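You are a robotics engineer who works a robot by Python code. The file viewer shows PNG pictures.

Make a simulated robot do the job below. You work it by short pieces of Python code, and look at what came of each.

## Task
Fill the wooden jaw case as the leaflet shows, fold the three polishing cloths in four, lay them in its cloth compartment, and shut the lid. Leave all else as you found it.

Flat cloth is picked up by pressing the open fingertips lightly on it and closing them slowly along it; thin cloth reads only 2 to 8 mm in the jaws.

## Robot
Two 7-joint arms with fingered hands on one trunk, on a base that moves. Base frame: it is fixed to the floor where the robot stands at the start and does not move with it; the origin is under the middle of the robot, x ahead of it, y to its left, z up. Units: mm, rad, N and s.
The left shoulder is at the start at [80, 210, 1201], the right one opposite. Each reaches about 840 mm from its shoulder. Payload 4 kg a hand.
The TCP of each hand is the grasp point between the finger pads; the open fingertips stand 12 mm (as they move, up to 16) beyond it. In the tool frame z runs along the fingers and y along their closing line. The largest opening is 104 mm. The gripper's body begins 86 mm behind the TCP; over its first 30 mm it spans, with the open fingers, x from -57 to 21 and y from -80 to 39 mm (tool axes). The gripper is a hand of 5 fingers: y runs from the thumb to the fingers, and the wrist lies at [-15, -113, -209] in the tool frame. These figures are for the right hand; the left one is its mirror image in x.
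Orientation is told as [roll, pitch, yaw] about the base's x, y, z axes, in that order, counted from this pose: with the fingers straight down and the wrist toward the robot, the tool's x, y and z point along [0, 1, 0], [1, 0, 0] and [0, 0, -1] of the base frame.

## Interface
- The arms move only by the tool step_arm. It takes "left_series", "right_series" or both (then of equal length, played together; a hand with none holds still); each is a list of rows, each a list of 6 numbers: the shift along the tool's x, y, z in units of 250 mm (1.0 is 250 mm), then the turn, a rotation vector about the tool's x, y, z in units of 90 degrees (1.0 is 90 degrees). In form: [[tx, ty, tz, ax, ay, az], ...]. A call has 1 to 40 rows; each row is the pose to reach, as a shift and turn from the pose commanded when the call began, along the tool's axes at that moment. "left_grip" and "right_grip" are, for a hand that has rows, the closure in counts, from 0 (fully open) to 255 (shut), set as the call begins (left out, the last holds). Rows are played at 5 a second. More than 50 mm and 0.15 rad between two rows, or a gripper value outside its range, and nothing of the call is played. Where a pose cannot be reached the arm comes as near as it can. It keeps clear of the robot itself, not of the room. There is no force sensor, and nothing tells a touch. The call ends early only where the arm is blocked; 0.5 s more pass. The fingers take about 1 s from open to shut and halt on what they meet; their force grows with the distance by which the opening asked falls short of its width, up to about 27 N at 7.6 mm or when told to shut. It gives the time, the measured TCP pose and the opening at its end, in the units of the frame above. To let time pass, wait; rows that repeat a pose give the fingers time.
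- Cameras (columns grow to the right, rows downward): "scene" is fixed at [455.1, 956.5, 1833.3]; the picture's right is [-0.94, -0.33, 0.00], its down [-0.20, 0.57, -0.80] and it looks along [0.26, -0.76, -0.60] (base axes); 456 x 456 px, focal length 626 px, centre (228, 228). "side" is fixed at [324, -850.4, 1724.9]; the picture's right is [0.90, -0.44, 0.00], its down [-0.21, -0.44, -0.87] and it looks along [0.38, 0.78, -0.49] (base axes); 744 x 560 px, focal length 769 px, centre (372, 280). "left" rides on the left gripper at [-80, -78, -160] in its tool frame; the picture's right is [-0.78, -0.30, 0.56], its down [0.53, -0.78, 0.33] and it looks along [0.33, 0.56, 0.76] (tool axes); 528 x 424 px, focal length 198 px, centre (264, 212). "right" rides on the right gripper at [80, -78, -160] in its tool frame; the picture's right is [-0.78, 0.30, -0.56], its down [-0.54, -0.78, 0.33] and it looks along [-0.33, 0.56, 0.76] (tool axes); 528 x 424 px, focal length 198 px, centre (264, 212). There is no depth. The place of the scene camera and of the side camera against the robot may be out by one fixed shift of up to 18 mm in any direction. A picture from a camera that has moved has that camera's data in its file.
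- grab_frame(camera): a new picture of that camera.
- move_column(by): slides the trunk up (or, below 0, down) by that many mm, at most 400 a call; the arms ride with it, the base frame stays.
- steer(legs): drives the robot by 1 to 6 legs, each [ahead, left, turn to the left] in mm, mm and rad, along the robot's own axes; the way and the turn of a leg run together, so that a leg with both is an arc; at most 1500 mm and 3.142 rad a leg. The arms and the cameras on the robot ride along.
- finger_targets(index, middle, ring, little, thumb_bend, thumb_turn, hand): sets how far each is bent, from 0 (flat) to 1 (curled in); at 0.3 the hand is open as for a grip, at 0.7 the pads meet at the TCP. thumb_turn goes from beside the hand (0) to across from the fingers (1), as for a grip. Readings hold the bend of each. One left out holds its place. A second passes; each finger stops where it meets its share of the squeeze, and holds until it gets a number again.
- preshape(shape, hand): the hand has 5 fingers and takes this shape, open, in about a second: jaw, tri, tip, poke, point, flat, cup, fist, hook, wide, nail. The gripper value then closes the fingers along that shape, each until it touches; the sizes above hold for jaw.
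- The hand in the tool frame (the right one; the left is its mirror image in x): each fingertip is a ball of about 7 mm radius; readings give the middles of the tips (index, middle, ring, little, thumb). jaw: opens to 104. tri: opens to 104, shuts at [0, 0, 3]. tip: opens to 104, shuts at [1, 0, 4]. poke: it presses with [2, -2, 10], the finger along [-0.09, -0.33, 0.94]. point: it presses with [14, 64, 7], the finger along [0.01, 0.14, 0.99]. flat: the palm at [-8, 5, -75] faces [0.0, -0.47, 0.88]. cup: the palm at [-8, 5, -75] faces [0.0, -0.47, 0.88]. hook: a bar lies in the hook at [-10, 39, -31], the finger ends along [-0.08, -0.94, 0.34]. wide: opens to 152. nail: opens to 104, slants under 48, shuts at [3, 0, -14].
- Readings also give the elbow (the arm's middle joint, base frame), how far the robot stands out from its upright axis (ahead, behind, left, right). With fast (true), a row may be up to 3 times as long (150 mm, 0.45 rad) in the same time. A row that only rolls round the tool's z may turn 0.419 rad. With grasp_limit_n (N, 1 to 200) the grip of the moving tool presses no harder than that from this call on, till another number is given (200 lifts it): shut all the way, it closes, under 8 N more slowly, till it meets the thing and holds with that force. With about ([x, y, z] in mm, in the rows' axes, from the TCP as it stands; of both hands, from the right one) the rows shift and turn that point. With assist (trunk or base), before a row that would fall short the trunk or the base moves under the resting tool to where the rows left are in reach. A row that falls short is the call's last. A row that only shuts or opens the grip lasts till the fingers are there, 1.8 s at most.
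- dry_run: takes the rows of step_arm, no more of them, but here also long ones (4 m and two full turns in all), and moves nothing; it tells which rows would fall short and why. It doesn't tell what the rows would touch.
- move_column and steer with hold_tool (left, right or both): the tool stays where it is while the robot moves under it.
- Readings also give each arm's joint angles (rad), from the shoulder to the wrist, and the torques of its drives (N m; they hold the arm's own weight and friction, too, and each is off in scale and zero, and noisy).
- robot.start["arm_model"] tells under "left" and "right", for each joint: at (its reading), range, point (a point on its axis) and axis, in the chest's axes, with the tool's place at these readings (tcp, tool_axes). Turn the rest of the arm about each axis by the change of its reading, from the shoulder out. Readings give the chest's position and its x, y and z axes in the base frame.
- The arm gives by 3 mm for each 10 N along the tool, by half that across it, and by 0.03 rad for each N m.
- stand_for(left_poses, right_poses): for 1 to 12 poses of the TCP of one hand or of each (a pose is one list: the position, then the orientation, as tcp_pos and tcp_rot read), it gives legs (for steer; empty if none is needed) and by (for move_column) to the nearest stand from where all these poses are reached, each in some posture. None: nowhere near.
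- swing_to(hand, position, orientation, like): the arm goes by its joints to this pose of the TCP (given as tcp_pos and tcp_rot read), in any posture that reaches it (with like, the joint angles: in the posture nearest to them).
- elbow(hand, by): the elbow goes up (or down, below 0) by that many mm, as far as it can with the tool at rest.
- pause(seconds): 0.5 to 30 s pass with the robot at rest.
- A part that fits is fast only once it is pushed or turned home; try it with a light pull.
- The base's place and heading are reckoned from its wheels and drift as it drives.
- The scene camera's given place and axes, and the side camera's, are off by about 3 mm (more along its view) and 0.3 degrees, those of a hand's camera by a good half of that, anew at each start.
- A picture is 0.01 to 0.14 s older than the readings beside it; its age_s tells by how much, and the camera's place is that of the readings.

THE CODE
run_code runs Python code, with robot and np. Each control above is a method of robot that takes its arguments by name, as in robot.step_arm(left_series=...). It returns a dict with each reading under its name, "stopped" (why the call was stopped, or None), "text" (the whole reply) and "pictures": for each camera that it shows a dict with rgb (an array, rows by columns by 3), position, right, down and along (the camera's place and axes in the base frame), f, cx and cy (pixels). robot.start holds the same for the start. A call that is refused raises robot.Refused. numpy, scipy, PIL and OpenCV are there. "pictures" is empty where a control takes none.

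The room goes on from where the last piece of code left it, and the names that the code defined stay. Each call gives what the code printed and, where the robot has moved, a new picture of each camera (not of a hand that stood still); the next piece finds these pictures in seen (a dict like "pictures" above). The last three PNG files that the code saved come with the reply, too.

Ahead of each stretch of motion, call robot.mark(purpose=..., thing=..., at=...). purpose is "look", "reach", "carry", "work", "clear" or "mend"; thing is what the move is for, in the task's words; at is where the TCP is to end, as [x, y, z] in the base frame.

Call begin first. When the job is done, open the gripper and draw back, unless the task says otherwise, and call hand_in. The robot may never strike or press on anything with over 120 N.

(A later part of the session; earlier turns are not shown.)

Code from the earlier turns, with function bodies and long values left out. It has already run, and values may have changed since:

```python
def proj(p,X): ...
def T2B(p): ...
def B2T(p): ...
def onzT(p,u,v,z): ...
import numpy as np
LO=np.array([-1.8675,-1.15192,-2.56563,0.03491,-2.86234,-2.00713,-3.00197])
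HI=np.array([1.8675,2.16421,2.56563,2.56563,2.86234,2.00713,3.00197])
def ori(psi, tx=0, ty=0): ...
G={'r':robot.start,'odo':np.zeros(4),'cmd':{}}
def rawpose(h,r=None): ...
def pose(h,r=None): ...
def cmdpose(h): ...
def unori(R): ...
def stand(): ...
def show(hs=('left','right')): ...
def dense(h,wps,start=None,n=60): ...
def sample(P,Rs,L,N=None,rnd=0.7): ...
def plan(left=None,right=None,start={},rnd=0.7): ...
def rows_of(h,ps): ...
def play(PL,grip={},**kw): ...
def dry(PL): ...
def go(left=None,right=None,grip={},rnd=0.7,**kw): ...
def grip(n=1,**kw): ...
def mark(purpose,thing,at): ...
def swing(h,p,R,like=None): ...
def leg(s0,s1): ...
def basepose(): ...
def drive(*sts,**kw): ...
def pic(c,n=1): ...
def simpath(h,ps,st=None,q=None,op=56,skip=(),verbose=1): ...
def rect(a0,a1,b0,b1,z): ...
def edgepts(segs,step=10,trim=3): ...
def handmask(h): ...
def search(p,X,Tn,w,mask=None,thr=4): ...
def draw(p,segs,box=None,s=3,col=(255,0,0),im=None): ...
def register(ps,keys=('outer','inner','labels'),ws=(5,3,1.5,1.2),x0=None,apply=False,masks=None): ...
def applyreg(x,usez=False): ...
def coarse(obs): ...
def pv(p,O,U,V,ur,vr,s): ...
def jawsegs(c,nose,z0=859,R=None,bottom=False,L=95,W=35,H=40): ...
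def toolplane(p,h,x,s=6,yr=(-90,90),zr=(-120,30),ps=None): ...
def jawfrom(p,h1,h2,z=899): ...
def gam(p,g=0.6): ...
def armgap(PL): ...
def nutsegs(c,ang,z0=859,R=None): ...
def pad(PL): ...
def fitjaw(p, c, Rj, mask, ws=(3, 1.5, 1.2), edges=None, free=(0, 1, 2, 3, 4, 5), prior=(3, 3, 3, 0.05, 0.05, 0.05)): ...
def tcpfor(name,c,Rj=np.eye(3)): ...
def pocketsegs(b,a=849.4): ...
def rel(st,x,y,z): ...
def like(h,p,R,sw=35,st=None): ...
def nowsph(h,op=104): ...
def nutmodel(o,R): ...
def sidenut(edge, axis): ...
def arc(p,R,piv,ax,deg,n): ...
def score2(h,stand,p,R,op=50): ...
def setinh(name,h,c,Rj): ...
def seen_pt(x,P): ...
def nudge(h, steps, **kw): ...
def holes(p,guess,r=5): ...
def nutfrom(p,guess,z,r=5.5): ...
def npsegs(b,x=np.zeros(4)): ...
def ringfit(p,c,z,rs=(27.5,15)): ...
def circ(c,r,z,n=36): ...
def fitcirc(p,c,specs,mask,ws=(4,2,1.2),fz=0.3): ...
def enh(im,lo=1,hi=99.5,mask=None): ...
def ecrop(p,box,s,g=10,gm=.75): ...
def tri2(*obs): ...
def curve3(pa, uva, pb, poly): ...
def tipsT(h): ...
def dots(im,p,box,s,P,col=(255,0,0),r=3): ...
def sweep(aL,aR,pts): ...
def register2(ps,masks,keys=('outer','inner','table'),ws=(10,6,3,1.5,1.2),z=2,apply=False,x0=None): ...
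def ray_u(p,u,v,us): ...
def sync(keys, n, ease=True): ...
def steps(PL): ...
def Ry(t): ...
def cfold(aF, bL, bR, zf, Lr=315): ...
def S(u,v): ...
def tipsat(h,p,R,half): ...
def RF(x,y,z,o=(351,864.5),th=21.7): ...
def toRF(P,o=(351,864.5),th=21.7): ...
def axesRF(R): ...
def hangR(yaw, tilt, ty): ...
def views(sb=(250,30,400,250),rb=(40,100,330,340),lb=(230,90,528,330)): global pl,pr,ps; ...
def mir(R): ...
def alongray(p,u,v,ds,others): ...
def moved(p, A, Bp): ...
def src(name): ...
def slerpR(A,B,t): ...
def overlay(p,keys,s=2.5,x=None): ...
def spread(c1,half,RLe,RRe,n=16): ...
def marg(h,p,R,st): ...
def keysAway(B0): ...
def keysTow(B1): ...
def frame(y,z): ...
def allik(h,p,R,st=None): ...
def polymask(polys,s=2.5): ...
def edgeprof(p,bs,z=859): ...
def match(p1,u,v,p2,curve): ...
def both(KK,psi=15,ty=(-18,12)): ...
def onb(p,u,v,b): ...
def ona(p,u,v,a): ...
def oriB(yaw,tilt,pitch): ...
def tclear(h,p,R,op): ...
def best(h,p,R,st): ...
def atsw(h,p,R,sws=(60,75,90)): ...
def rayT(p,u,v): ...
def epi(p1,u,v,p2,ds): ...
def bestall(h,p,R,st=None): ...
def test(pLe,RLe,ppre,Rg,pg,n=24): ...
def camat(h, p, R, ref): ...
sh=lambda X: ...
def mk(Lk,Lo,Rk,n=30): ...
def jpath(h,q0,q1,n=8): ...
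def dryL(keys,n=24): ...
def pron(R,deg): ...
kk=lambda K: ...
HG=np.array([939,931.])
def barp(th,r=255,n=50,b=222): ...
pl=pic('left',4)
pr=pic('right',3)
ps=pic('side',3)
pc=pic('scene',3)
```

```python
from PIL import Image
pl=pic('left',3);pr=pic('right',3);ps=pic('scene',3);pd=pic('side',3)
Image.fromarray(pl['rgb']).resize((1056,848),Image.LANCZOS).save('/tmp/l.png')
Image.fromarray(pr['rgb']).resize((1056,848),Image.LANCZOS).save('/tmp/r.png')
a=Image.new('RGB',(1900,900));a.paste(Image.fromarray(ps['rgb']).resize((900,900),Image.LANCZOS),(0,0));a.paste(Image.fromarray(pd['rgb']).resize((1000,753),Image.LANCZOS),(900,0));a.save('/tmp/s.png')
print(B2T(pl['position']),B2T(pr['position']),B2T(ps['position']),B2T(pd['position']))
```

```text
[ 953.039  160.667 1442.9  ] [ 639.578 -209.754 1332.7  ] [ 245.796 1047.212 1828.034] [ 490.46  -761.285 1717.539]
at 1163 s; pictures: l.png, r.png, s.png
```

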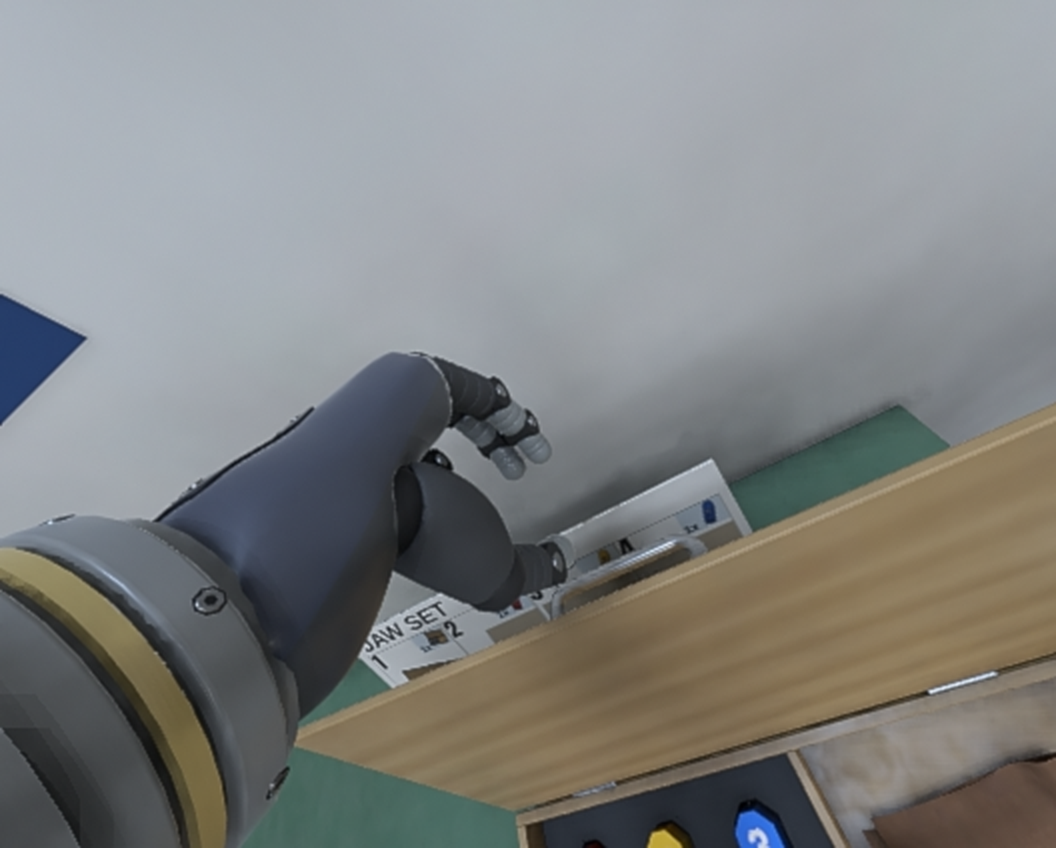

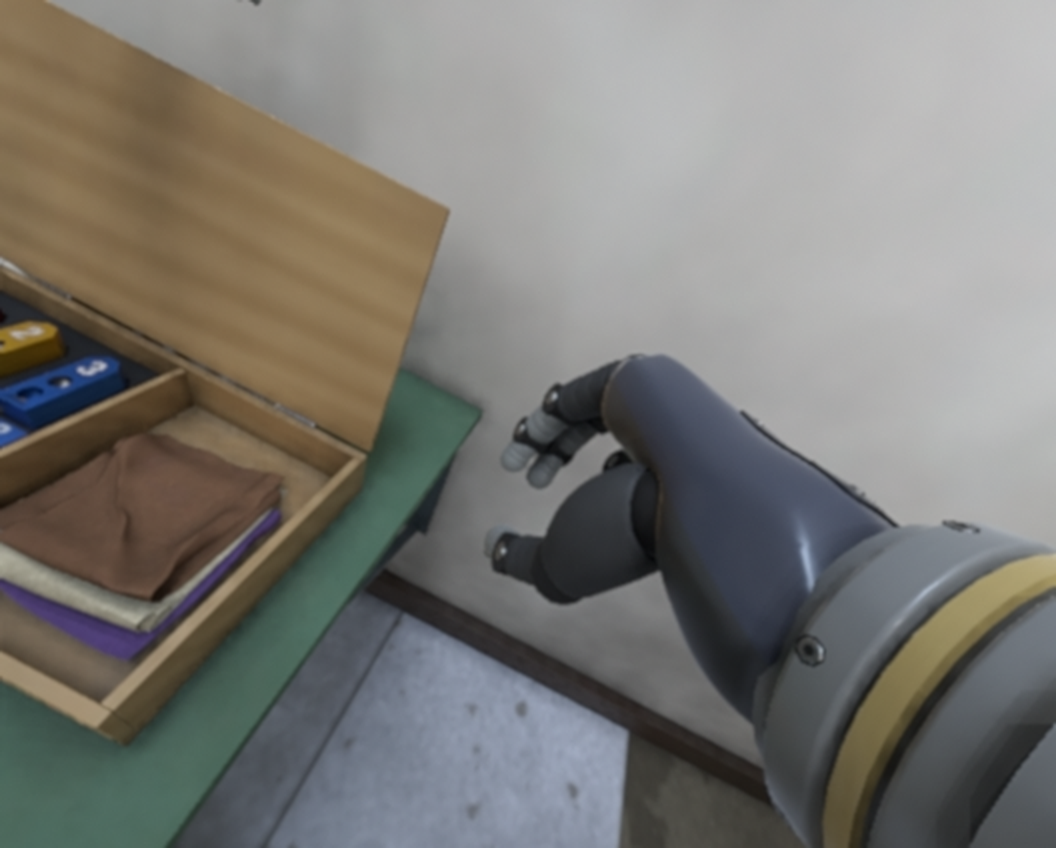

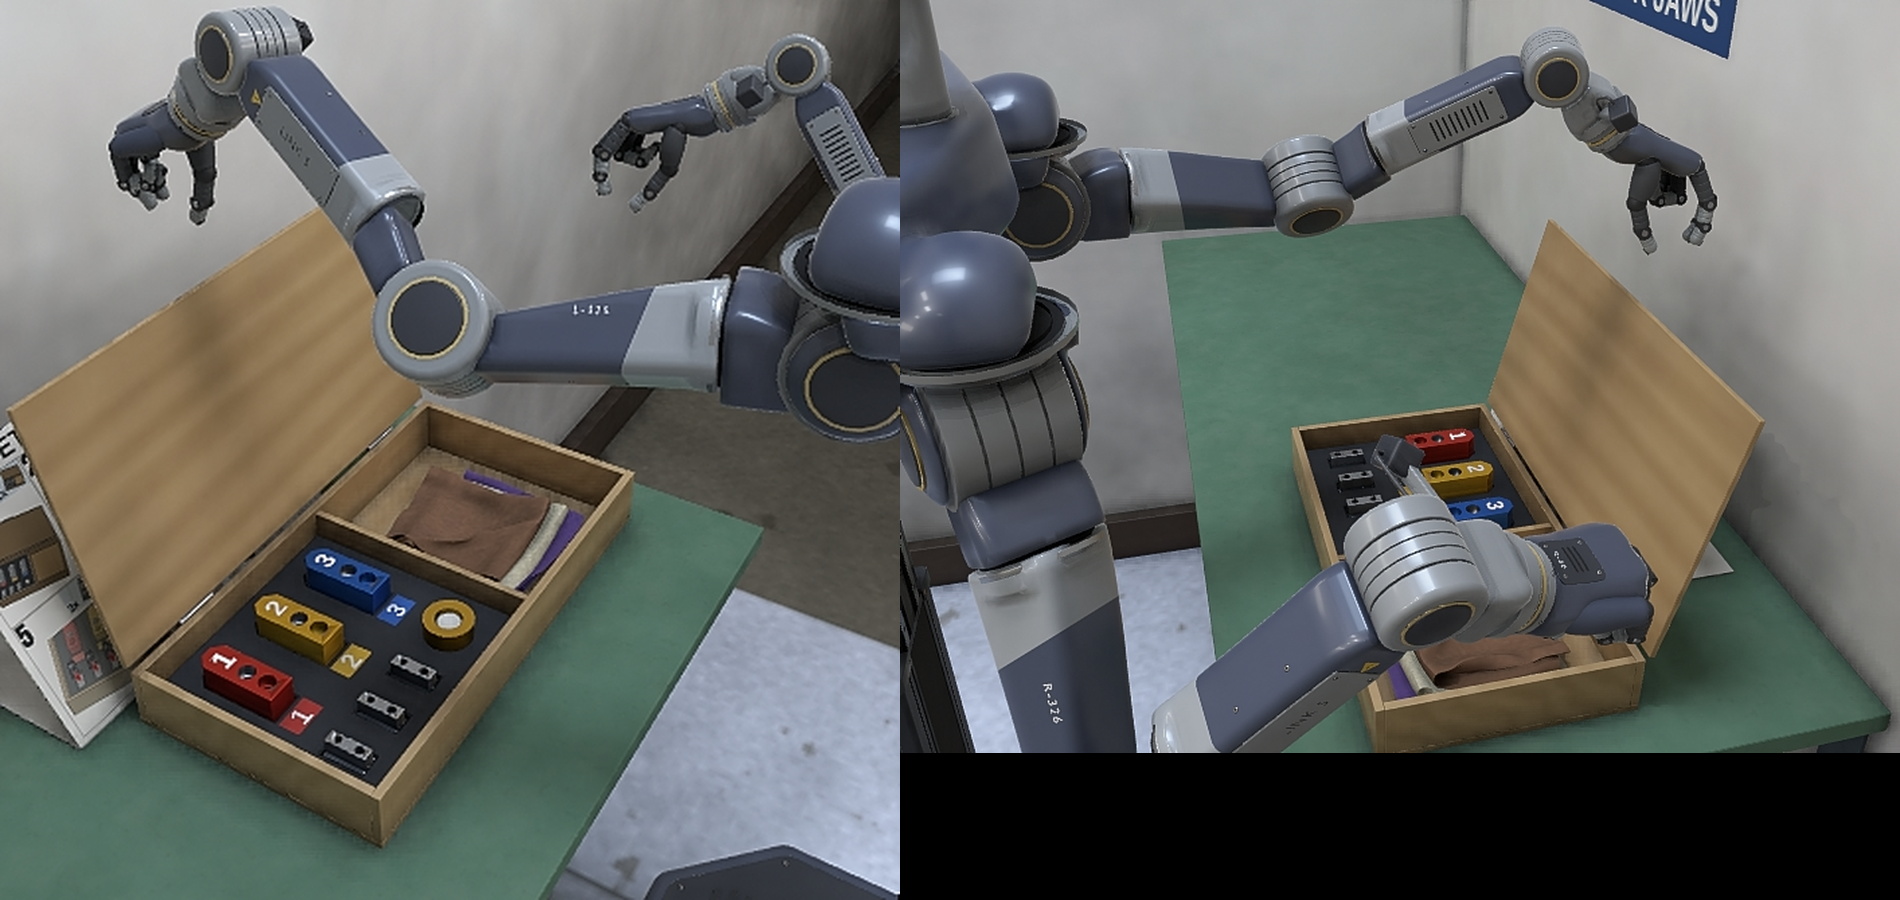

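```python
pl=pic('left',8);pr=pic('right',8);ps=pic('scene',8);pd=pic('side',8)
def zz(p,box,s):
    x0,y0,x1,y1=box;return Image.fromarray(p['rgb'][y0:y1,x0:x1]).resize(((x1-x0)*s,(y1-y0)*s),Image.BICUBIC)
a=Image.new('RGB',(1800,1400));a.paste(zz(ps,(50,115,140,185),10),(0,0));a.paste(zz(pr,(70,15,160,85),10),(900,0));a.paste(zz(pd,(540,195,630,265),10),(0,700));a.paste(zz(pl,(268,250,358,320),10),(900,700));a.save('/tmp/s.png')
for X in [(1046.6,175,1175),(1046.6,277,1175),(1017,175,1211),(1017,277,1211)]:
    print(X,[np.round(proj(p,T2B(np.array(X))),1) for p in (ps,pr,pd,pl)])
```

```text
(1046.6, 175, 1175) [array([113.7, 143.4]), array([134.6,  73.6]), array([575.3, 256.2]), array([345.3, 268. ])]
(1046.6, 277, 1175) [array([ 81.1, 165. ]), array([92.5, 51.8]), array([546.3, 228.3]), array([277.6, 297.7])]
(1017, 175, 1211) [array([123.2, 131.6]), array([120.8,  52.2]), array([560.4, 237. ]), array([351.4, 283.4])]
(1017, 277, 1211) [array([ 90.1, 153.2]), array([73.7, 27.9]), array([531.9, 209.9]), array([270.2, 317. ])]
at 1163 s; pictures: s.png
```

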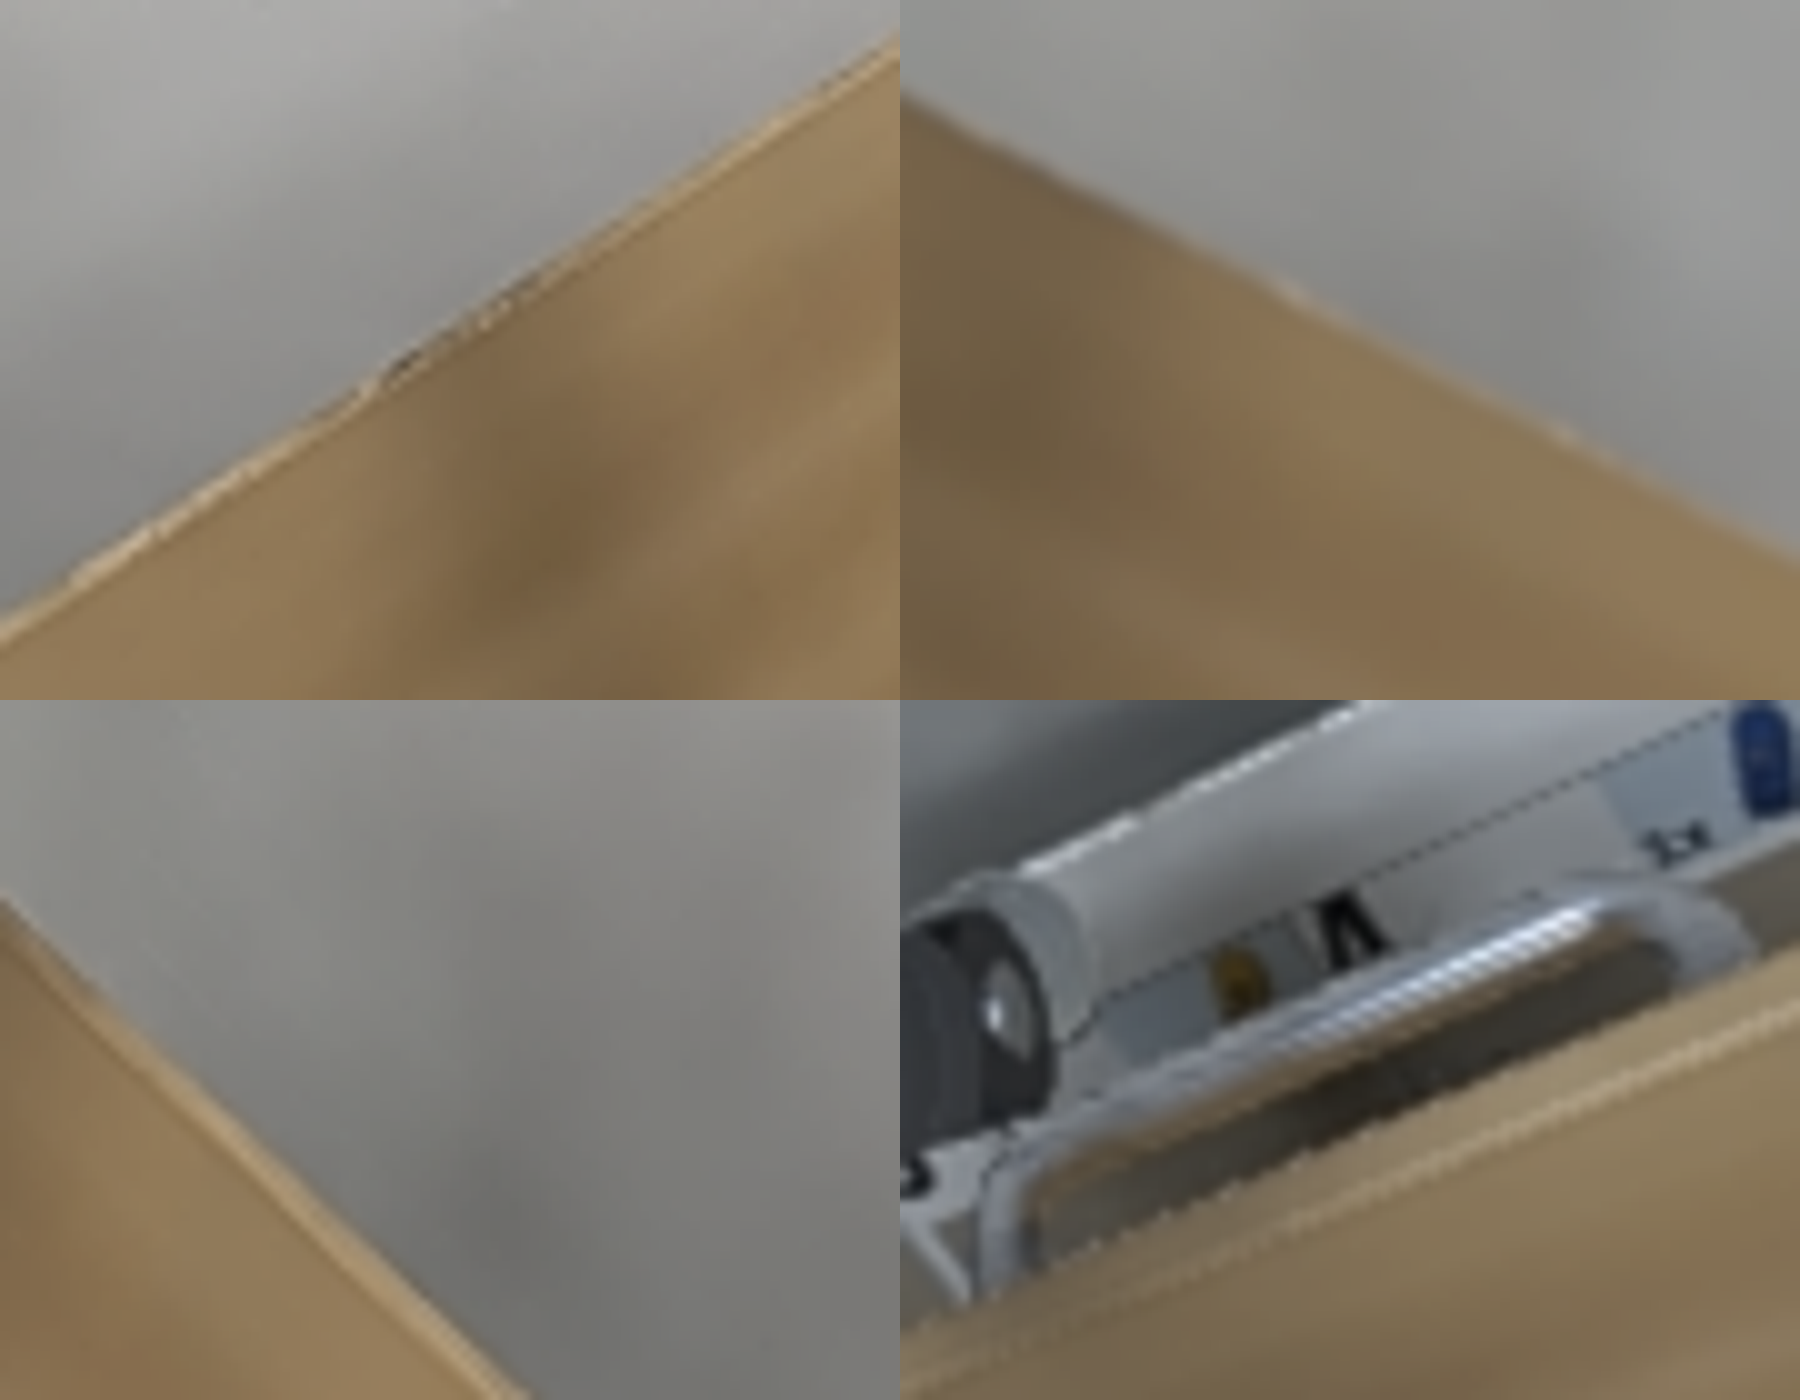

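```python
print(G['r']['text'][:1800])
print(LO.round(2),HI.round(2))
st=stand()
for z in (1370,1420,1470):
  for th in (106,100,93,85):
    p=barp(th,265,36,224)+np.array([0,0,8.])
    out=[]
    for tx in (0,4,8,12,16,20):
        out.append(max(bestall('left',p,ori(0,tx,ty),(st[0],st[1],st[2],z))[0] for ty in (-8,0)))
    print(z,th,p.round(),out)
for th in (70,50,30,15,0):
    p=barp(th,265,36,224)
    print(th,p.round(),[[bestall('left',p,ori(0,tx,ty))[0] for tx in (10,0,-10,-20,-30,-40)] for ty in (-8,0)])
```

```text
time_s: 1163.1
left_tcp_pos: [1060.6, 42.1, 1287.6]
left_tcp_rot: [-0.104, -0.142, -0.116]
left_opening: 35.7
left_shape: tri
left_bend: [0.56, 0.56, 0.95, 0.96, 0.56, 1.0]
left_fingertips: [[-9.5, 24.2, 4.4], [9.5, 24.7, 3.5], [24.5, -7.2, -54.9], [37.1, -8.2, -61.8], [-0.1, -25.6, 3.0]]
left_joint angles: [0.211, 1.501, -0.747, 0.73, 0.696, -1.237, 0.344]
left_joint torques: [-0.96, 15.3, 2.52, 1.9, -0.27, 0.92, 0.04]
left_elbow: [689.2, 222.1, 1334.7]
right_tcp_pos: [721.8, -362.6, 1186.4]
right_tcp_rot: [0.326, -0.298, -0.021]
right_opening: 26.2
right_shape: tri
right_bend: [0.6, 0.6, 0.95, 0.96, 0.6, 1.0]
right_fingertips: [[9.1, 20.5, 4.4], [-9.4, 20.3, 3.6], [-25.0, -7.4, -55.4], [-35.9, -7.3, -62.0], [-0.3, -21.6, 3.0]]
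right_joint angles: [1.145, 0.557, -0.613, 1.972, 1.014, -1.52, -0.07]
right_joint torques: [-0.62, 6.79, 2.33, 3.08, 0.48, 1.0, -0.05]
right_elbow: [370.9, -372.9, 1104.2]
left joints allow a turn about the tool's z of: [0.698, -0.873]
right joints allow a turn about the tool's z of: [1.222, -3.142]
trunk travel left (down, up): [-745.0, 95.0]
robot x, y, heading: [282.2, -16.8, -0.124]
stands out: [819.0, 270.0, 358.0, 439.0]
chest position: [289.0, -16.2, 1369.7]
chest axes: [[0.9921, -0.1258, -0.003], [0.1258, 0.9921, 0.0005], [0.0029, -0.0009, 1.0]]
[-1.87 -1.15 -2.57  0.03 -2.86 -2.01 -3.  ] [1.87 2.16 2.57 2.57 2.86 2.01 3.  ]
1370 106 [1047.  224. 1184.] [0.58, 0.42, 0.21, -1, -1, -1]
1370 100 [1020.  224. 1194.] [0.78, 0.67, 0.53, 0.35, 0.05, -1]
1370 93 [ 989.  224. 1202.] [0.75, 0.71, 0.67, 0.63, 0.51, 0.32]
1370 85 [ 952.  224. 1206.] [0.72, 0.69, 0.67, 0.62, 0.57, 0.54]
1420 106 [1047.  224. 1184.] [0.57, 0.43, 0.22, -1, -1, -1]
1420 100 [1020.  224. 1194.] [0.79, 0.68, 0.54, 0.37, 0.11, -1]
1420 93 [ 989.  224. 1202.] [0.84, 0.8, 0.75, 0.68, 0.54, 0.36]
1420 85 [ 952.  224. 1206.] [0.81, 0.78, 0.76, 0.71, 0.66, 0.63]
1470 106 [1047.  224. 1184.] [0.53, 0.38, 0.15, -1, -1, -1]
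1470 100 [1020.  224. 1194.] [0.76, 0.65, 0.51, 0.34, 0.06, -1]
1470 93 [ 989.  224. 1202.] [0.94, 0.89, 0.78, 0.67, 0.53, 0.35]
1470 85 [ 952.  224. 1206.] [0.9, 0.87, 0.85, 0.8, 0.75, 0.71]
70 [ 882.  224. 1192.] [[0.63, 0.69, 0.79, 0.73, 0.65, 0.61], [0.58, 0.66, 0.71, 0.73, 0.65, 0.61]]
50 [ 796.  224. 1157.] [[0.68, 0.64, 0.51, 0.42, 0.37, 0.38], [0.57, 0.61, 0.52, 0.43, 0.38, 0.38]]
30 [ 728.  224. 1095.] [[0.54, 0.42, 0.33, 0.28, 0.29, 0.13], [0.55, 0.42, 0.33, 0.29, 0.29, 0.15]]
15 [ 692.  224. 1034.] [[0.48, 0.39, 0.34, 0.18, -0.0, -1], [0.49, 0.39, 0.34, 0.21, 0.03, -1]]
0 [674. 224. 967.] [[0.54, 0.35, 0.14, -1, -1, -1], [0.56, 0.38, 0.17, -0.0, -1, -1]]
at 1163 s; pictures: none, as the robot has not moved
```

```python
TH=np.array([0,-21.6,3.])
def thp(X,tx,ty=-3):
    R=ori(0,tx,ty);return (np.array(X,float)-R@TH,R)
G['cmd'].pop('left',None)
k1=thp((1040.5,224,1236),0,-4);k2=thp((1040.5,224,1199.5),2,-3)
PL=plan(left=[(*k1,110),(*k2,50)])
print(steps(PL));simpath('left',PL['left'],op=26);dry(PL)
for p,R in PL['left']:print((p+R@TH).round(1),unori(R).round(1))
```

```text
left max mm 86.5 max rad 0.185
None
left rows 1 clear (-0.6, 'lid', 6, 0) margin (0.3, 4, 0) end sw 42 [ 0.06  1.52 -0.73  0.34  0.69 -1.16  0.18]
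['every row is in reach']
[1040.5  224.  1199.5] [ 0.  2. -3.]
at 1163 s; pictures: scene, side
```

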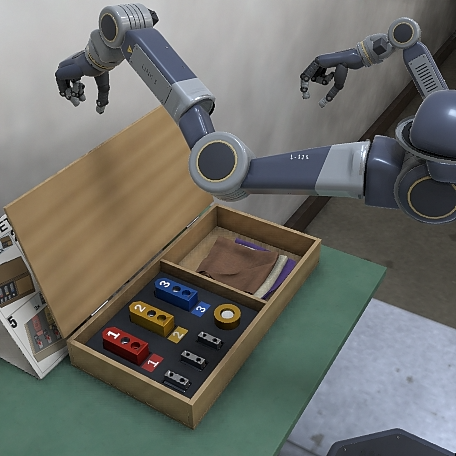

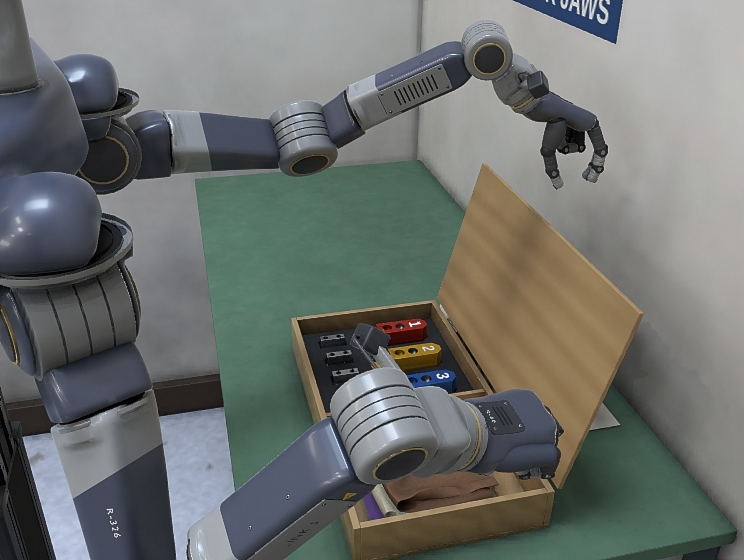

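```python
k1=thp((1039.5,224,1243),-2,-4.5)
PL=sync({'left':[cmdpose('left'),k1,k2]},8)
steps(PL)
for p,R in PL['left']:print((p+R@TH).round(1),unori(R).round(1))
mark('reach','lid of the jaw case',k2[0])
ok=play(PL,{'left':192});show(['left']);print(tipsT('left').round(1))
pl1=pic('left',4);pd=pic('side',4);ps=pic('scene',4);pr=pic('right',4)
a=Image.new('RGB',(1800,1400));a.paste(zz(ps,(40,60,190,177),6),(0,0));a.paste(zz(pr,(30,0,180,117),6),(900,0));a.paste(zz(pd,(490,140,640,257),6),(0,700));a.paste(zz(pl1,(225,195,375,312),6),(900,700));a.save('/tmp/s.png')
```

```text
left max mm 13.6 max rad 0.034
[1032.7  224.6 1275.3] [-0.  -7.1 -5.7]
[1035.1  224.4 1266.3] [-0.  -5.7 -5.3]
[1037.5  224.1 1255.3] [ 0.  -3.9 -4.9]
[1039.5  224.  1243. ] [-0.  -2.  -4.5]
[1040.5  223.9 1229.9] [ 0.  -0.8 -4. ]
[1040.7  223.9 1217.5] [ 0.   0.4 -3.6]
[1040.6  224.  1207. ] [ 0.   1.3 -3.3]
[1040.5  224.  1199.5] [-0.  2. -3.]
left joints allow a turn about the tool's z of: [0.349, -0.524]
t 1165.2 stopped None stand [ 294.6   67.4    0.2 1369.7]
left [1060.7  222.4 1202.5] [ 0.   1.8 -3. ] open 25.0 tri q [0.073, 1.511, -0.75, 0.379, 0.702, -1.173, 0.206] elb [ 668.  316. 1338.]
[[1081.1  213.5 1199. ]
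 [1080.4  230.3 1197.5]
 [1055.3  249.8 1256.3]
 [1054.5  262.7 1262.5]
 [1040.7  221.9 1200.3]]
at 1165 s; pictures: scene, left, side, s.png
```

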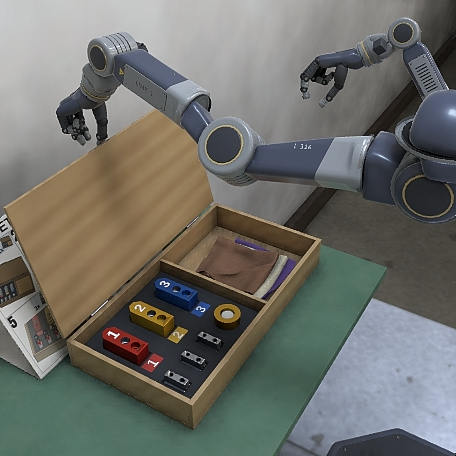

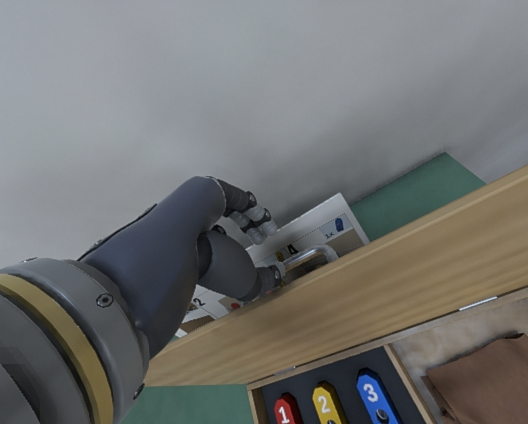

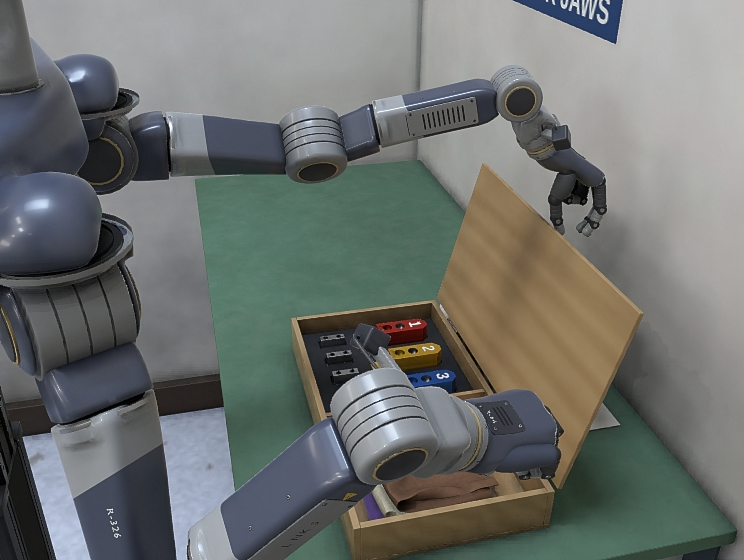

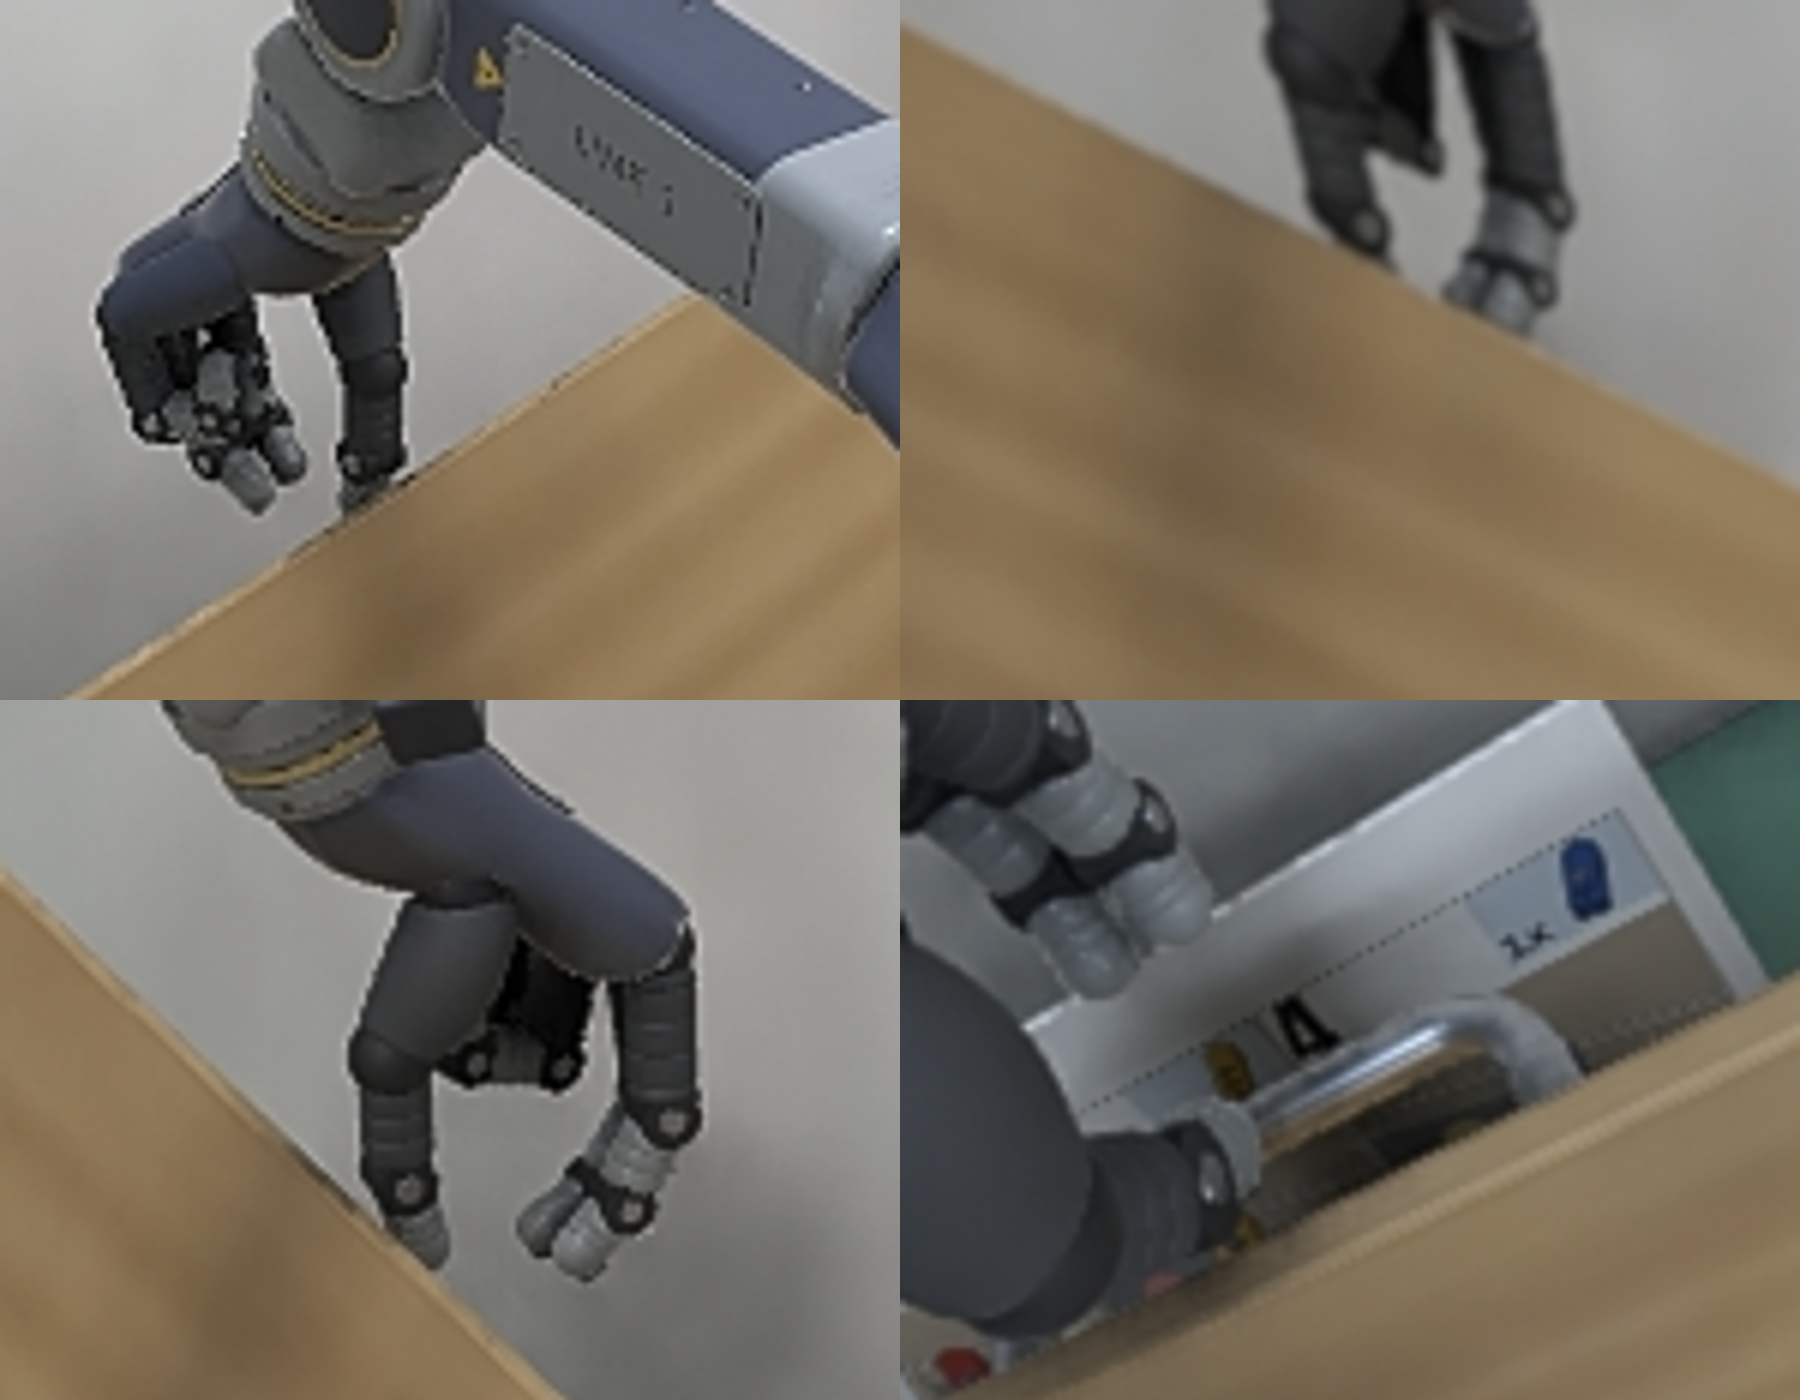

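```python
print(B2T(pl['position']),B2T(pl1['position']))
from PIL import ImageDraw
def zg(p,box,s,g=5):
    im=zz(p,box,s);d=ImageDraw.Draw(im);x0,y0,x1,y1=box
    for x in range((x0+g-1)//g*g,x1,g):
        d.line([((x-x0+.5)*s,0),((x-x0+.5)*s,8)],fill=(255,255,0));d.text(((x-x0+.5)*s+2,10),str(x),fill=(255,255,0))
        for y in range((y0+g-1)//g*g,y1,g):d.ellipse([(x-x0+.5)*s-1,(y-y0+.5)*s-1,(x-x0+.5)*s+1,(y-y0+.5)*s+1],fill=(255,0,0))
    for y in range((y0+g-1)//g*g,y1,g):d.text((0,(y-y0+.5)*s-5),str(y),fill=(255,255,0))
    return im
pl1=pic('left',8)
a=Image.new('RGB',(1600,1500));a.paste(zg(pl,(268,260,368,315),16),(0,0));a.paste(zg(pl1,(260,235,360,273),16),(0,890));a.save('/tmp/s.png')
print(src('proj'));print(src('rayT'))
```

```text
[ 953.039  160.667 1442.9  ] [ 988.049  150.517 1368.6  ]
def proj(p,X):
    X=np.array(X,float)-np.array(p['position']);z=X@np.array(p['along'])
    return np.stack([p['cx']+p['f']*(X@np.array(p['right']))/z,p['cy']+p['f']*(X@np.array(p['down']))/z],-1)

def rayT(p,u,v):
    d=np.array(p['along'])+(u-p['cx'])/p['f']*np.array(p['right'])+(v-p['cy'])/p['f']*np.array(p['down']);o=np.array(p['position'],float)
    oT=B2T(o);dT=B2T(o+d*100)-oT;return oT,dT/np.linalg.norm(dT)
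at 1165 s; pictures: s.png
```

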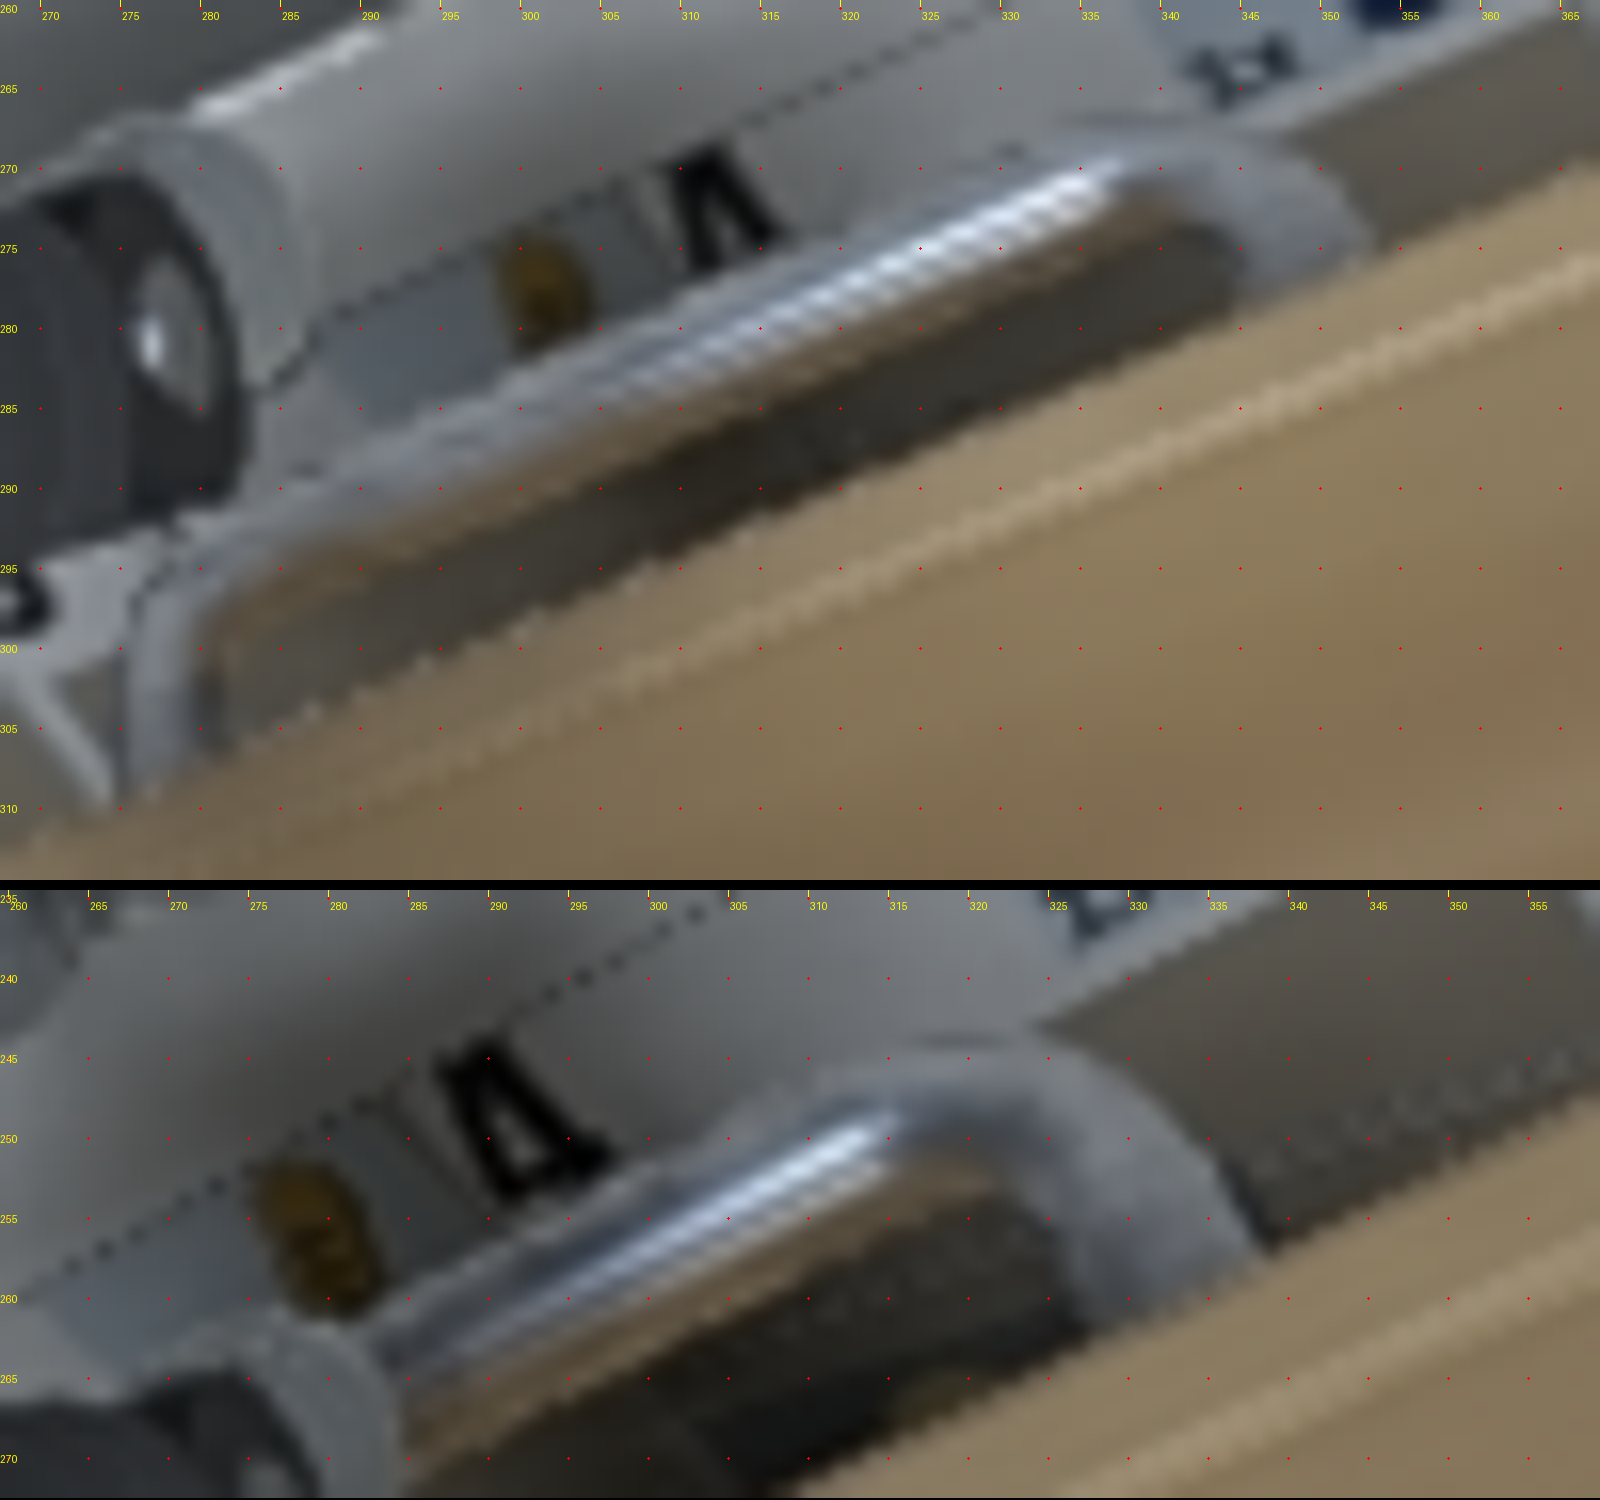

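```python
tri2((pl,337.5,269.7),(pl1,315.5,248.7))
tri2((pl,344,271),(pl1,325.5,249.3))
def az(p,u,v,zs=(1155,1165,1175,1185)):
    o,d=rayT(p,u,v);return [(o+d*(z-o[2])/d[2]).round(1).tolist() for z in zs]
print('bar far',az(pl,312,276.5),az(pl1,292,254.5),sep='\n')
print('bar near',az(pl,320,282),az(pl1,300,263.7),sep='\n')
print('leg outer',az(pl,353,274.5),az(pl1,337.5,255.5),sep='\n')
print('leg inner',az(pl,345,277),az(pl1,326,259),sep='\n')
print('back edge',az(pl,325,286.7,(1200,1205,1210,1215)),az(pl1,340,256.7,(1200,1205,1210,1215)),sep='\n')
print('front edge',az(pl,330,291,(1200,1205,1210,1215)),az(pl1,345,263,(1200,1205,1210,1215)),sep='\n')
tri2((pl,312,269),(pl1,290,244.5))
```

```text
[1043.3  183.4 1189.1] miss [0.2, 0.2]
[1042.3  177.5 1177.7] miss [0.7, 0.7]
bar far
[[1061.6, 223.9, 1155.0], [1057.8, 221.7, 1165.0], [1054.1, 219.5, 1175.0], [1050.3, 217.3, 1185.0]]
[[1060.3, 216.7, 1155.0], [1056.9, 213.6, 1165.0], [1053.5, 210.5, 1175.0], [1050.2, 207.4, 1185.0]]
bar near
[[1049.9, 216.1, 1155.0], [1046.5, 214.2, 1165.0], [1043.2, 212.3, 1175.0], [1039.8, 210.3, 1185.0]]
[[1046.8, 212.4, 1155.0], [1044.1, 209.5, 1165.0], [1041.3, 206.6, 1175.0], [1038.6, 203.7, 1185.0]]
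leg outer
[[1041.8, 171.2, 1155.0], [1038.7, 170.8, 1165.0], [1035.6, 170.5, 1175.0], [1032.5, 170.1, 1185.0]]
[[1036.9, 172.5, 1155.0], [1034.6, 171.5, 1165.0], [1032.3, 170.5, 1175.0], [1030.0, 169.4, 1185.0]]
leg inner
[[1042.9, 182.0, 1155.0], [1039.7, 181.2, 1165.0], [1036.6, 180.5, 1175.0], [1033.5, 179.8, 1185.0]]
[[1038.9, 184.5, 1155.0], [1036.5, 183.0, 1165.0], [1034.1, 181.4, 1175.0], [1031.7, 179.8, 1185.0]]
back edge
[[1027.6, 204.2, 1200.0], [1026.1, 203.3, 1205.0], [1024.6, 202.4, 1210.0], [1023.0, 201.5, 1215.0]]
[[1024.9, 166.6, 1200.0], [1023.8, 166.2, 1205.0], [1022.7, 165.7, 1210.0], [1021.6, 165.2, 1215.0]]
front edge
[[1021.2, 200.8, 1200.0], [1019.8, 200.0, 1205.0], [1018.4, 199.2, 1210.0], [1017.0, 198.3, 1215.0]]
[[1019.0, 165.7, 1200.0], [1018.1, 165.2, 1205.0], [1017.2, 164.8, 1210.0], [1016.2, 164.3, 1215.0]]
[1095.2  231.4 1097.3] miss [0.4, 0.4]
at 1165 s; pictures: none, as the robot has not moved
```

```python
def onb(p,u,v,b):
    o,d=rayT(p,u,v);return o+d*(b-o[1])/d[1]
P,R=pose('left')
tp=tipsT('left')
print('tip proj',proj(pd,T2B(tp[4])),proj(pr,T2B(tp[4])),proj(ps,T2B(tp[4])),proj(pd,T2B(tp[0])),proj(pr,T2B(tp[0])))
pd=pic('side',10);pr=pic('right',10);ps=pic('scene',10)
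a=Image.new('RGB',(1900,1100))
for i,(p,box) in enumerate([(pd,(540,170,615,245)),(pr,(80,0,150,70))]):
    im=zg(gam(p,.7),box,13);d=ImageDraw.Draw(im)
    for X in (tp[0],tp[1],tp[4]):
        u,v=proj(p,T2B(X));d.ellipse([(u-box[0]+.5)*13-4,(v-box[1]+.5)*13-4,(u-box[0]+.5)*13+4,(v-box[1]+.5)*13+4],outline=(0,255,0))
    # tool-plane grid
    for y in range(-50,51,10):
        for z in range(-60,11,10):
            u,v=proj(p,T2B(P+R@np.array([0,y,z])));c=(0,255,255) if (y==0 or z==0) else (0,120,255)
            d.ellipse([(u-box[0]+.5)*13-2,(v-box[1]+.5)*13-2,(u-box[0]+.5)*13+2,(v-box[1]+.5)*13+2],fill=c)
    a.paste(im,(i*980,0))
a.save('/tmp/s.png')
```

```text
tip proj [559.993 228.783] [111.168  49.055] [ 99.912 142.929] [586.065 229.142] [131.296  53.115]
at 1165 s; pictures: s.png
```

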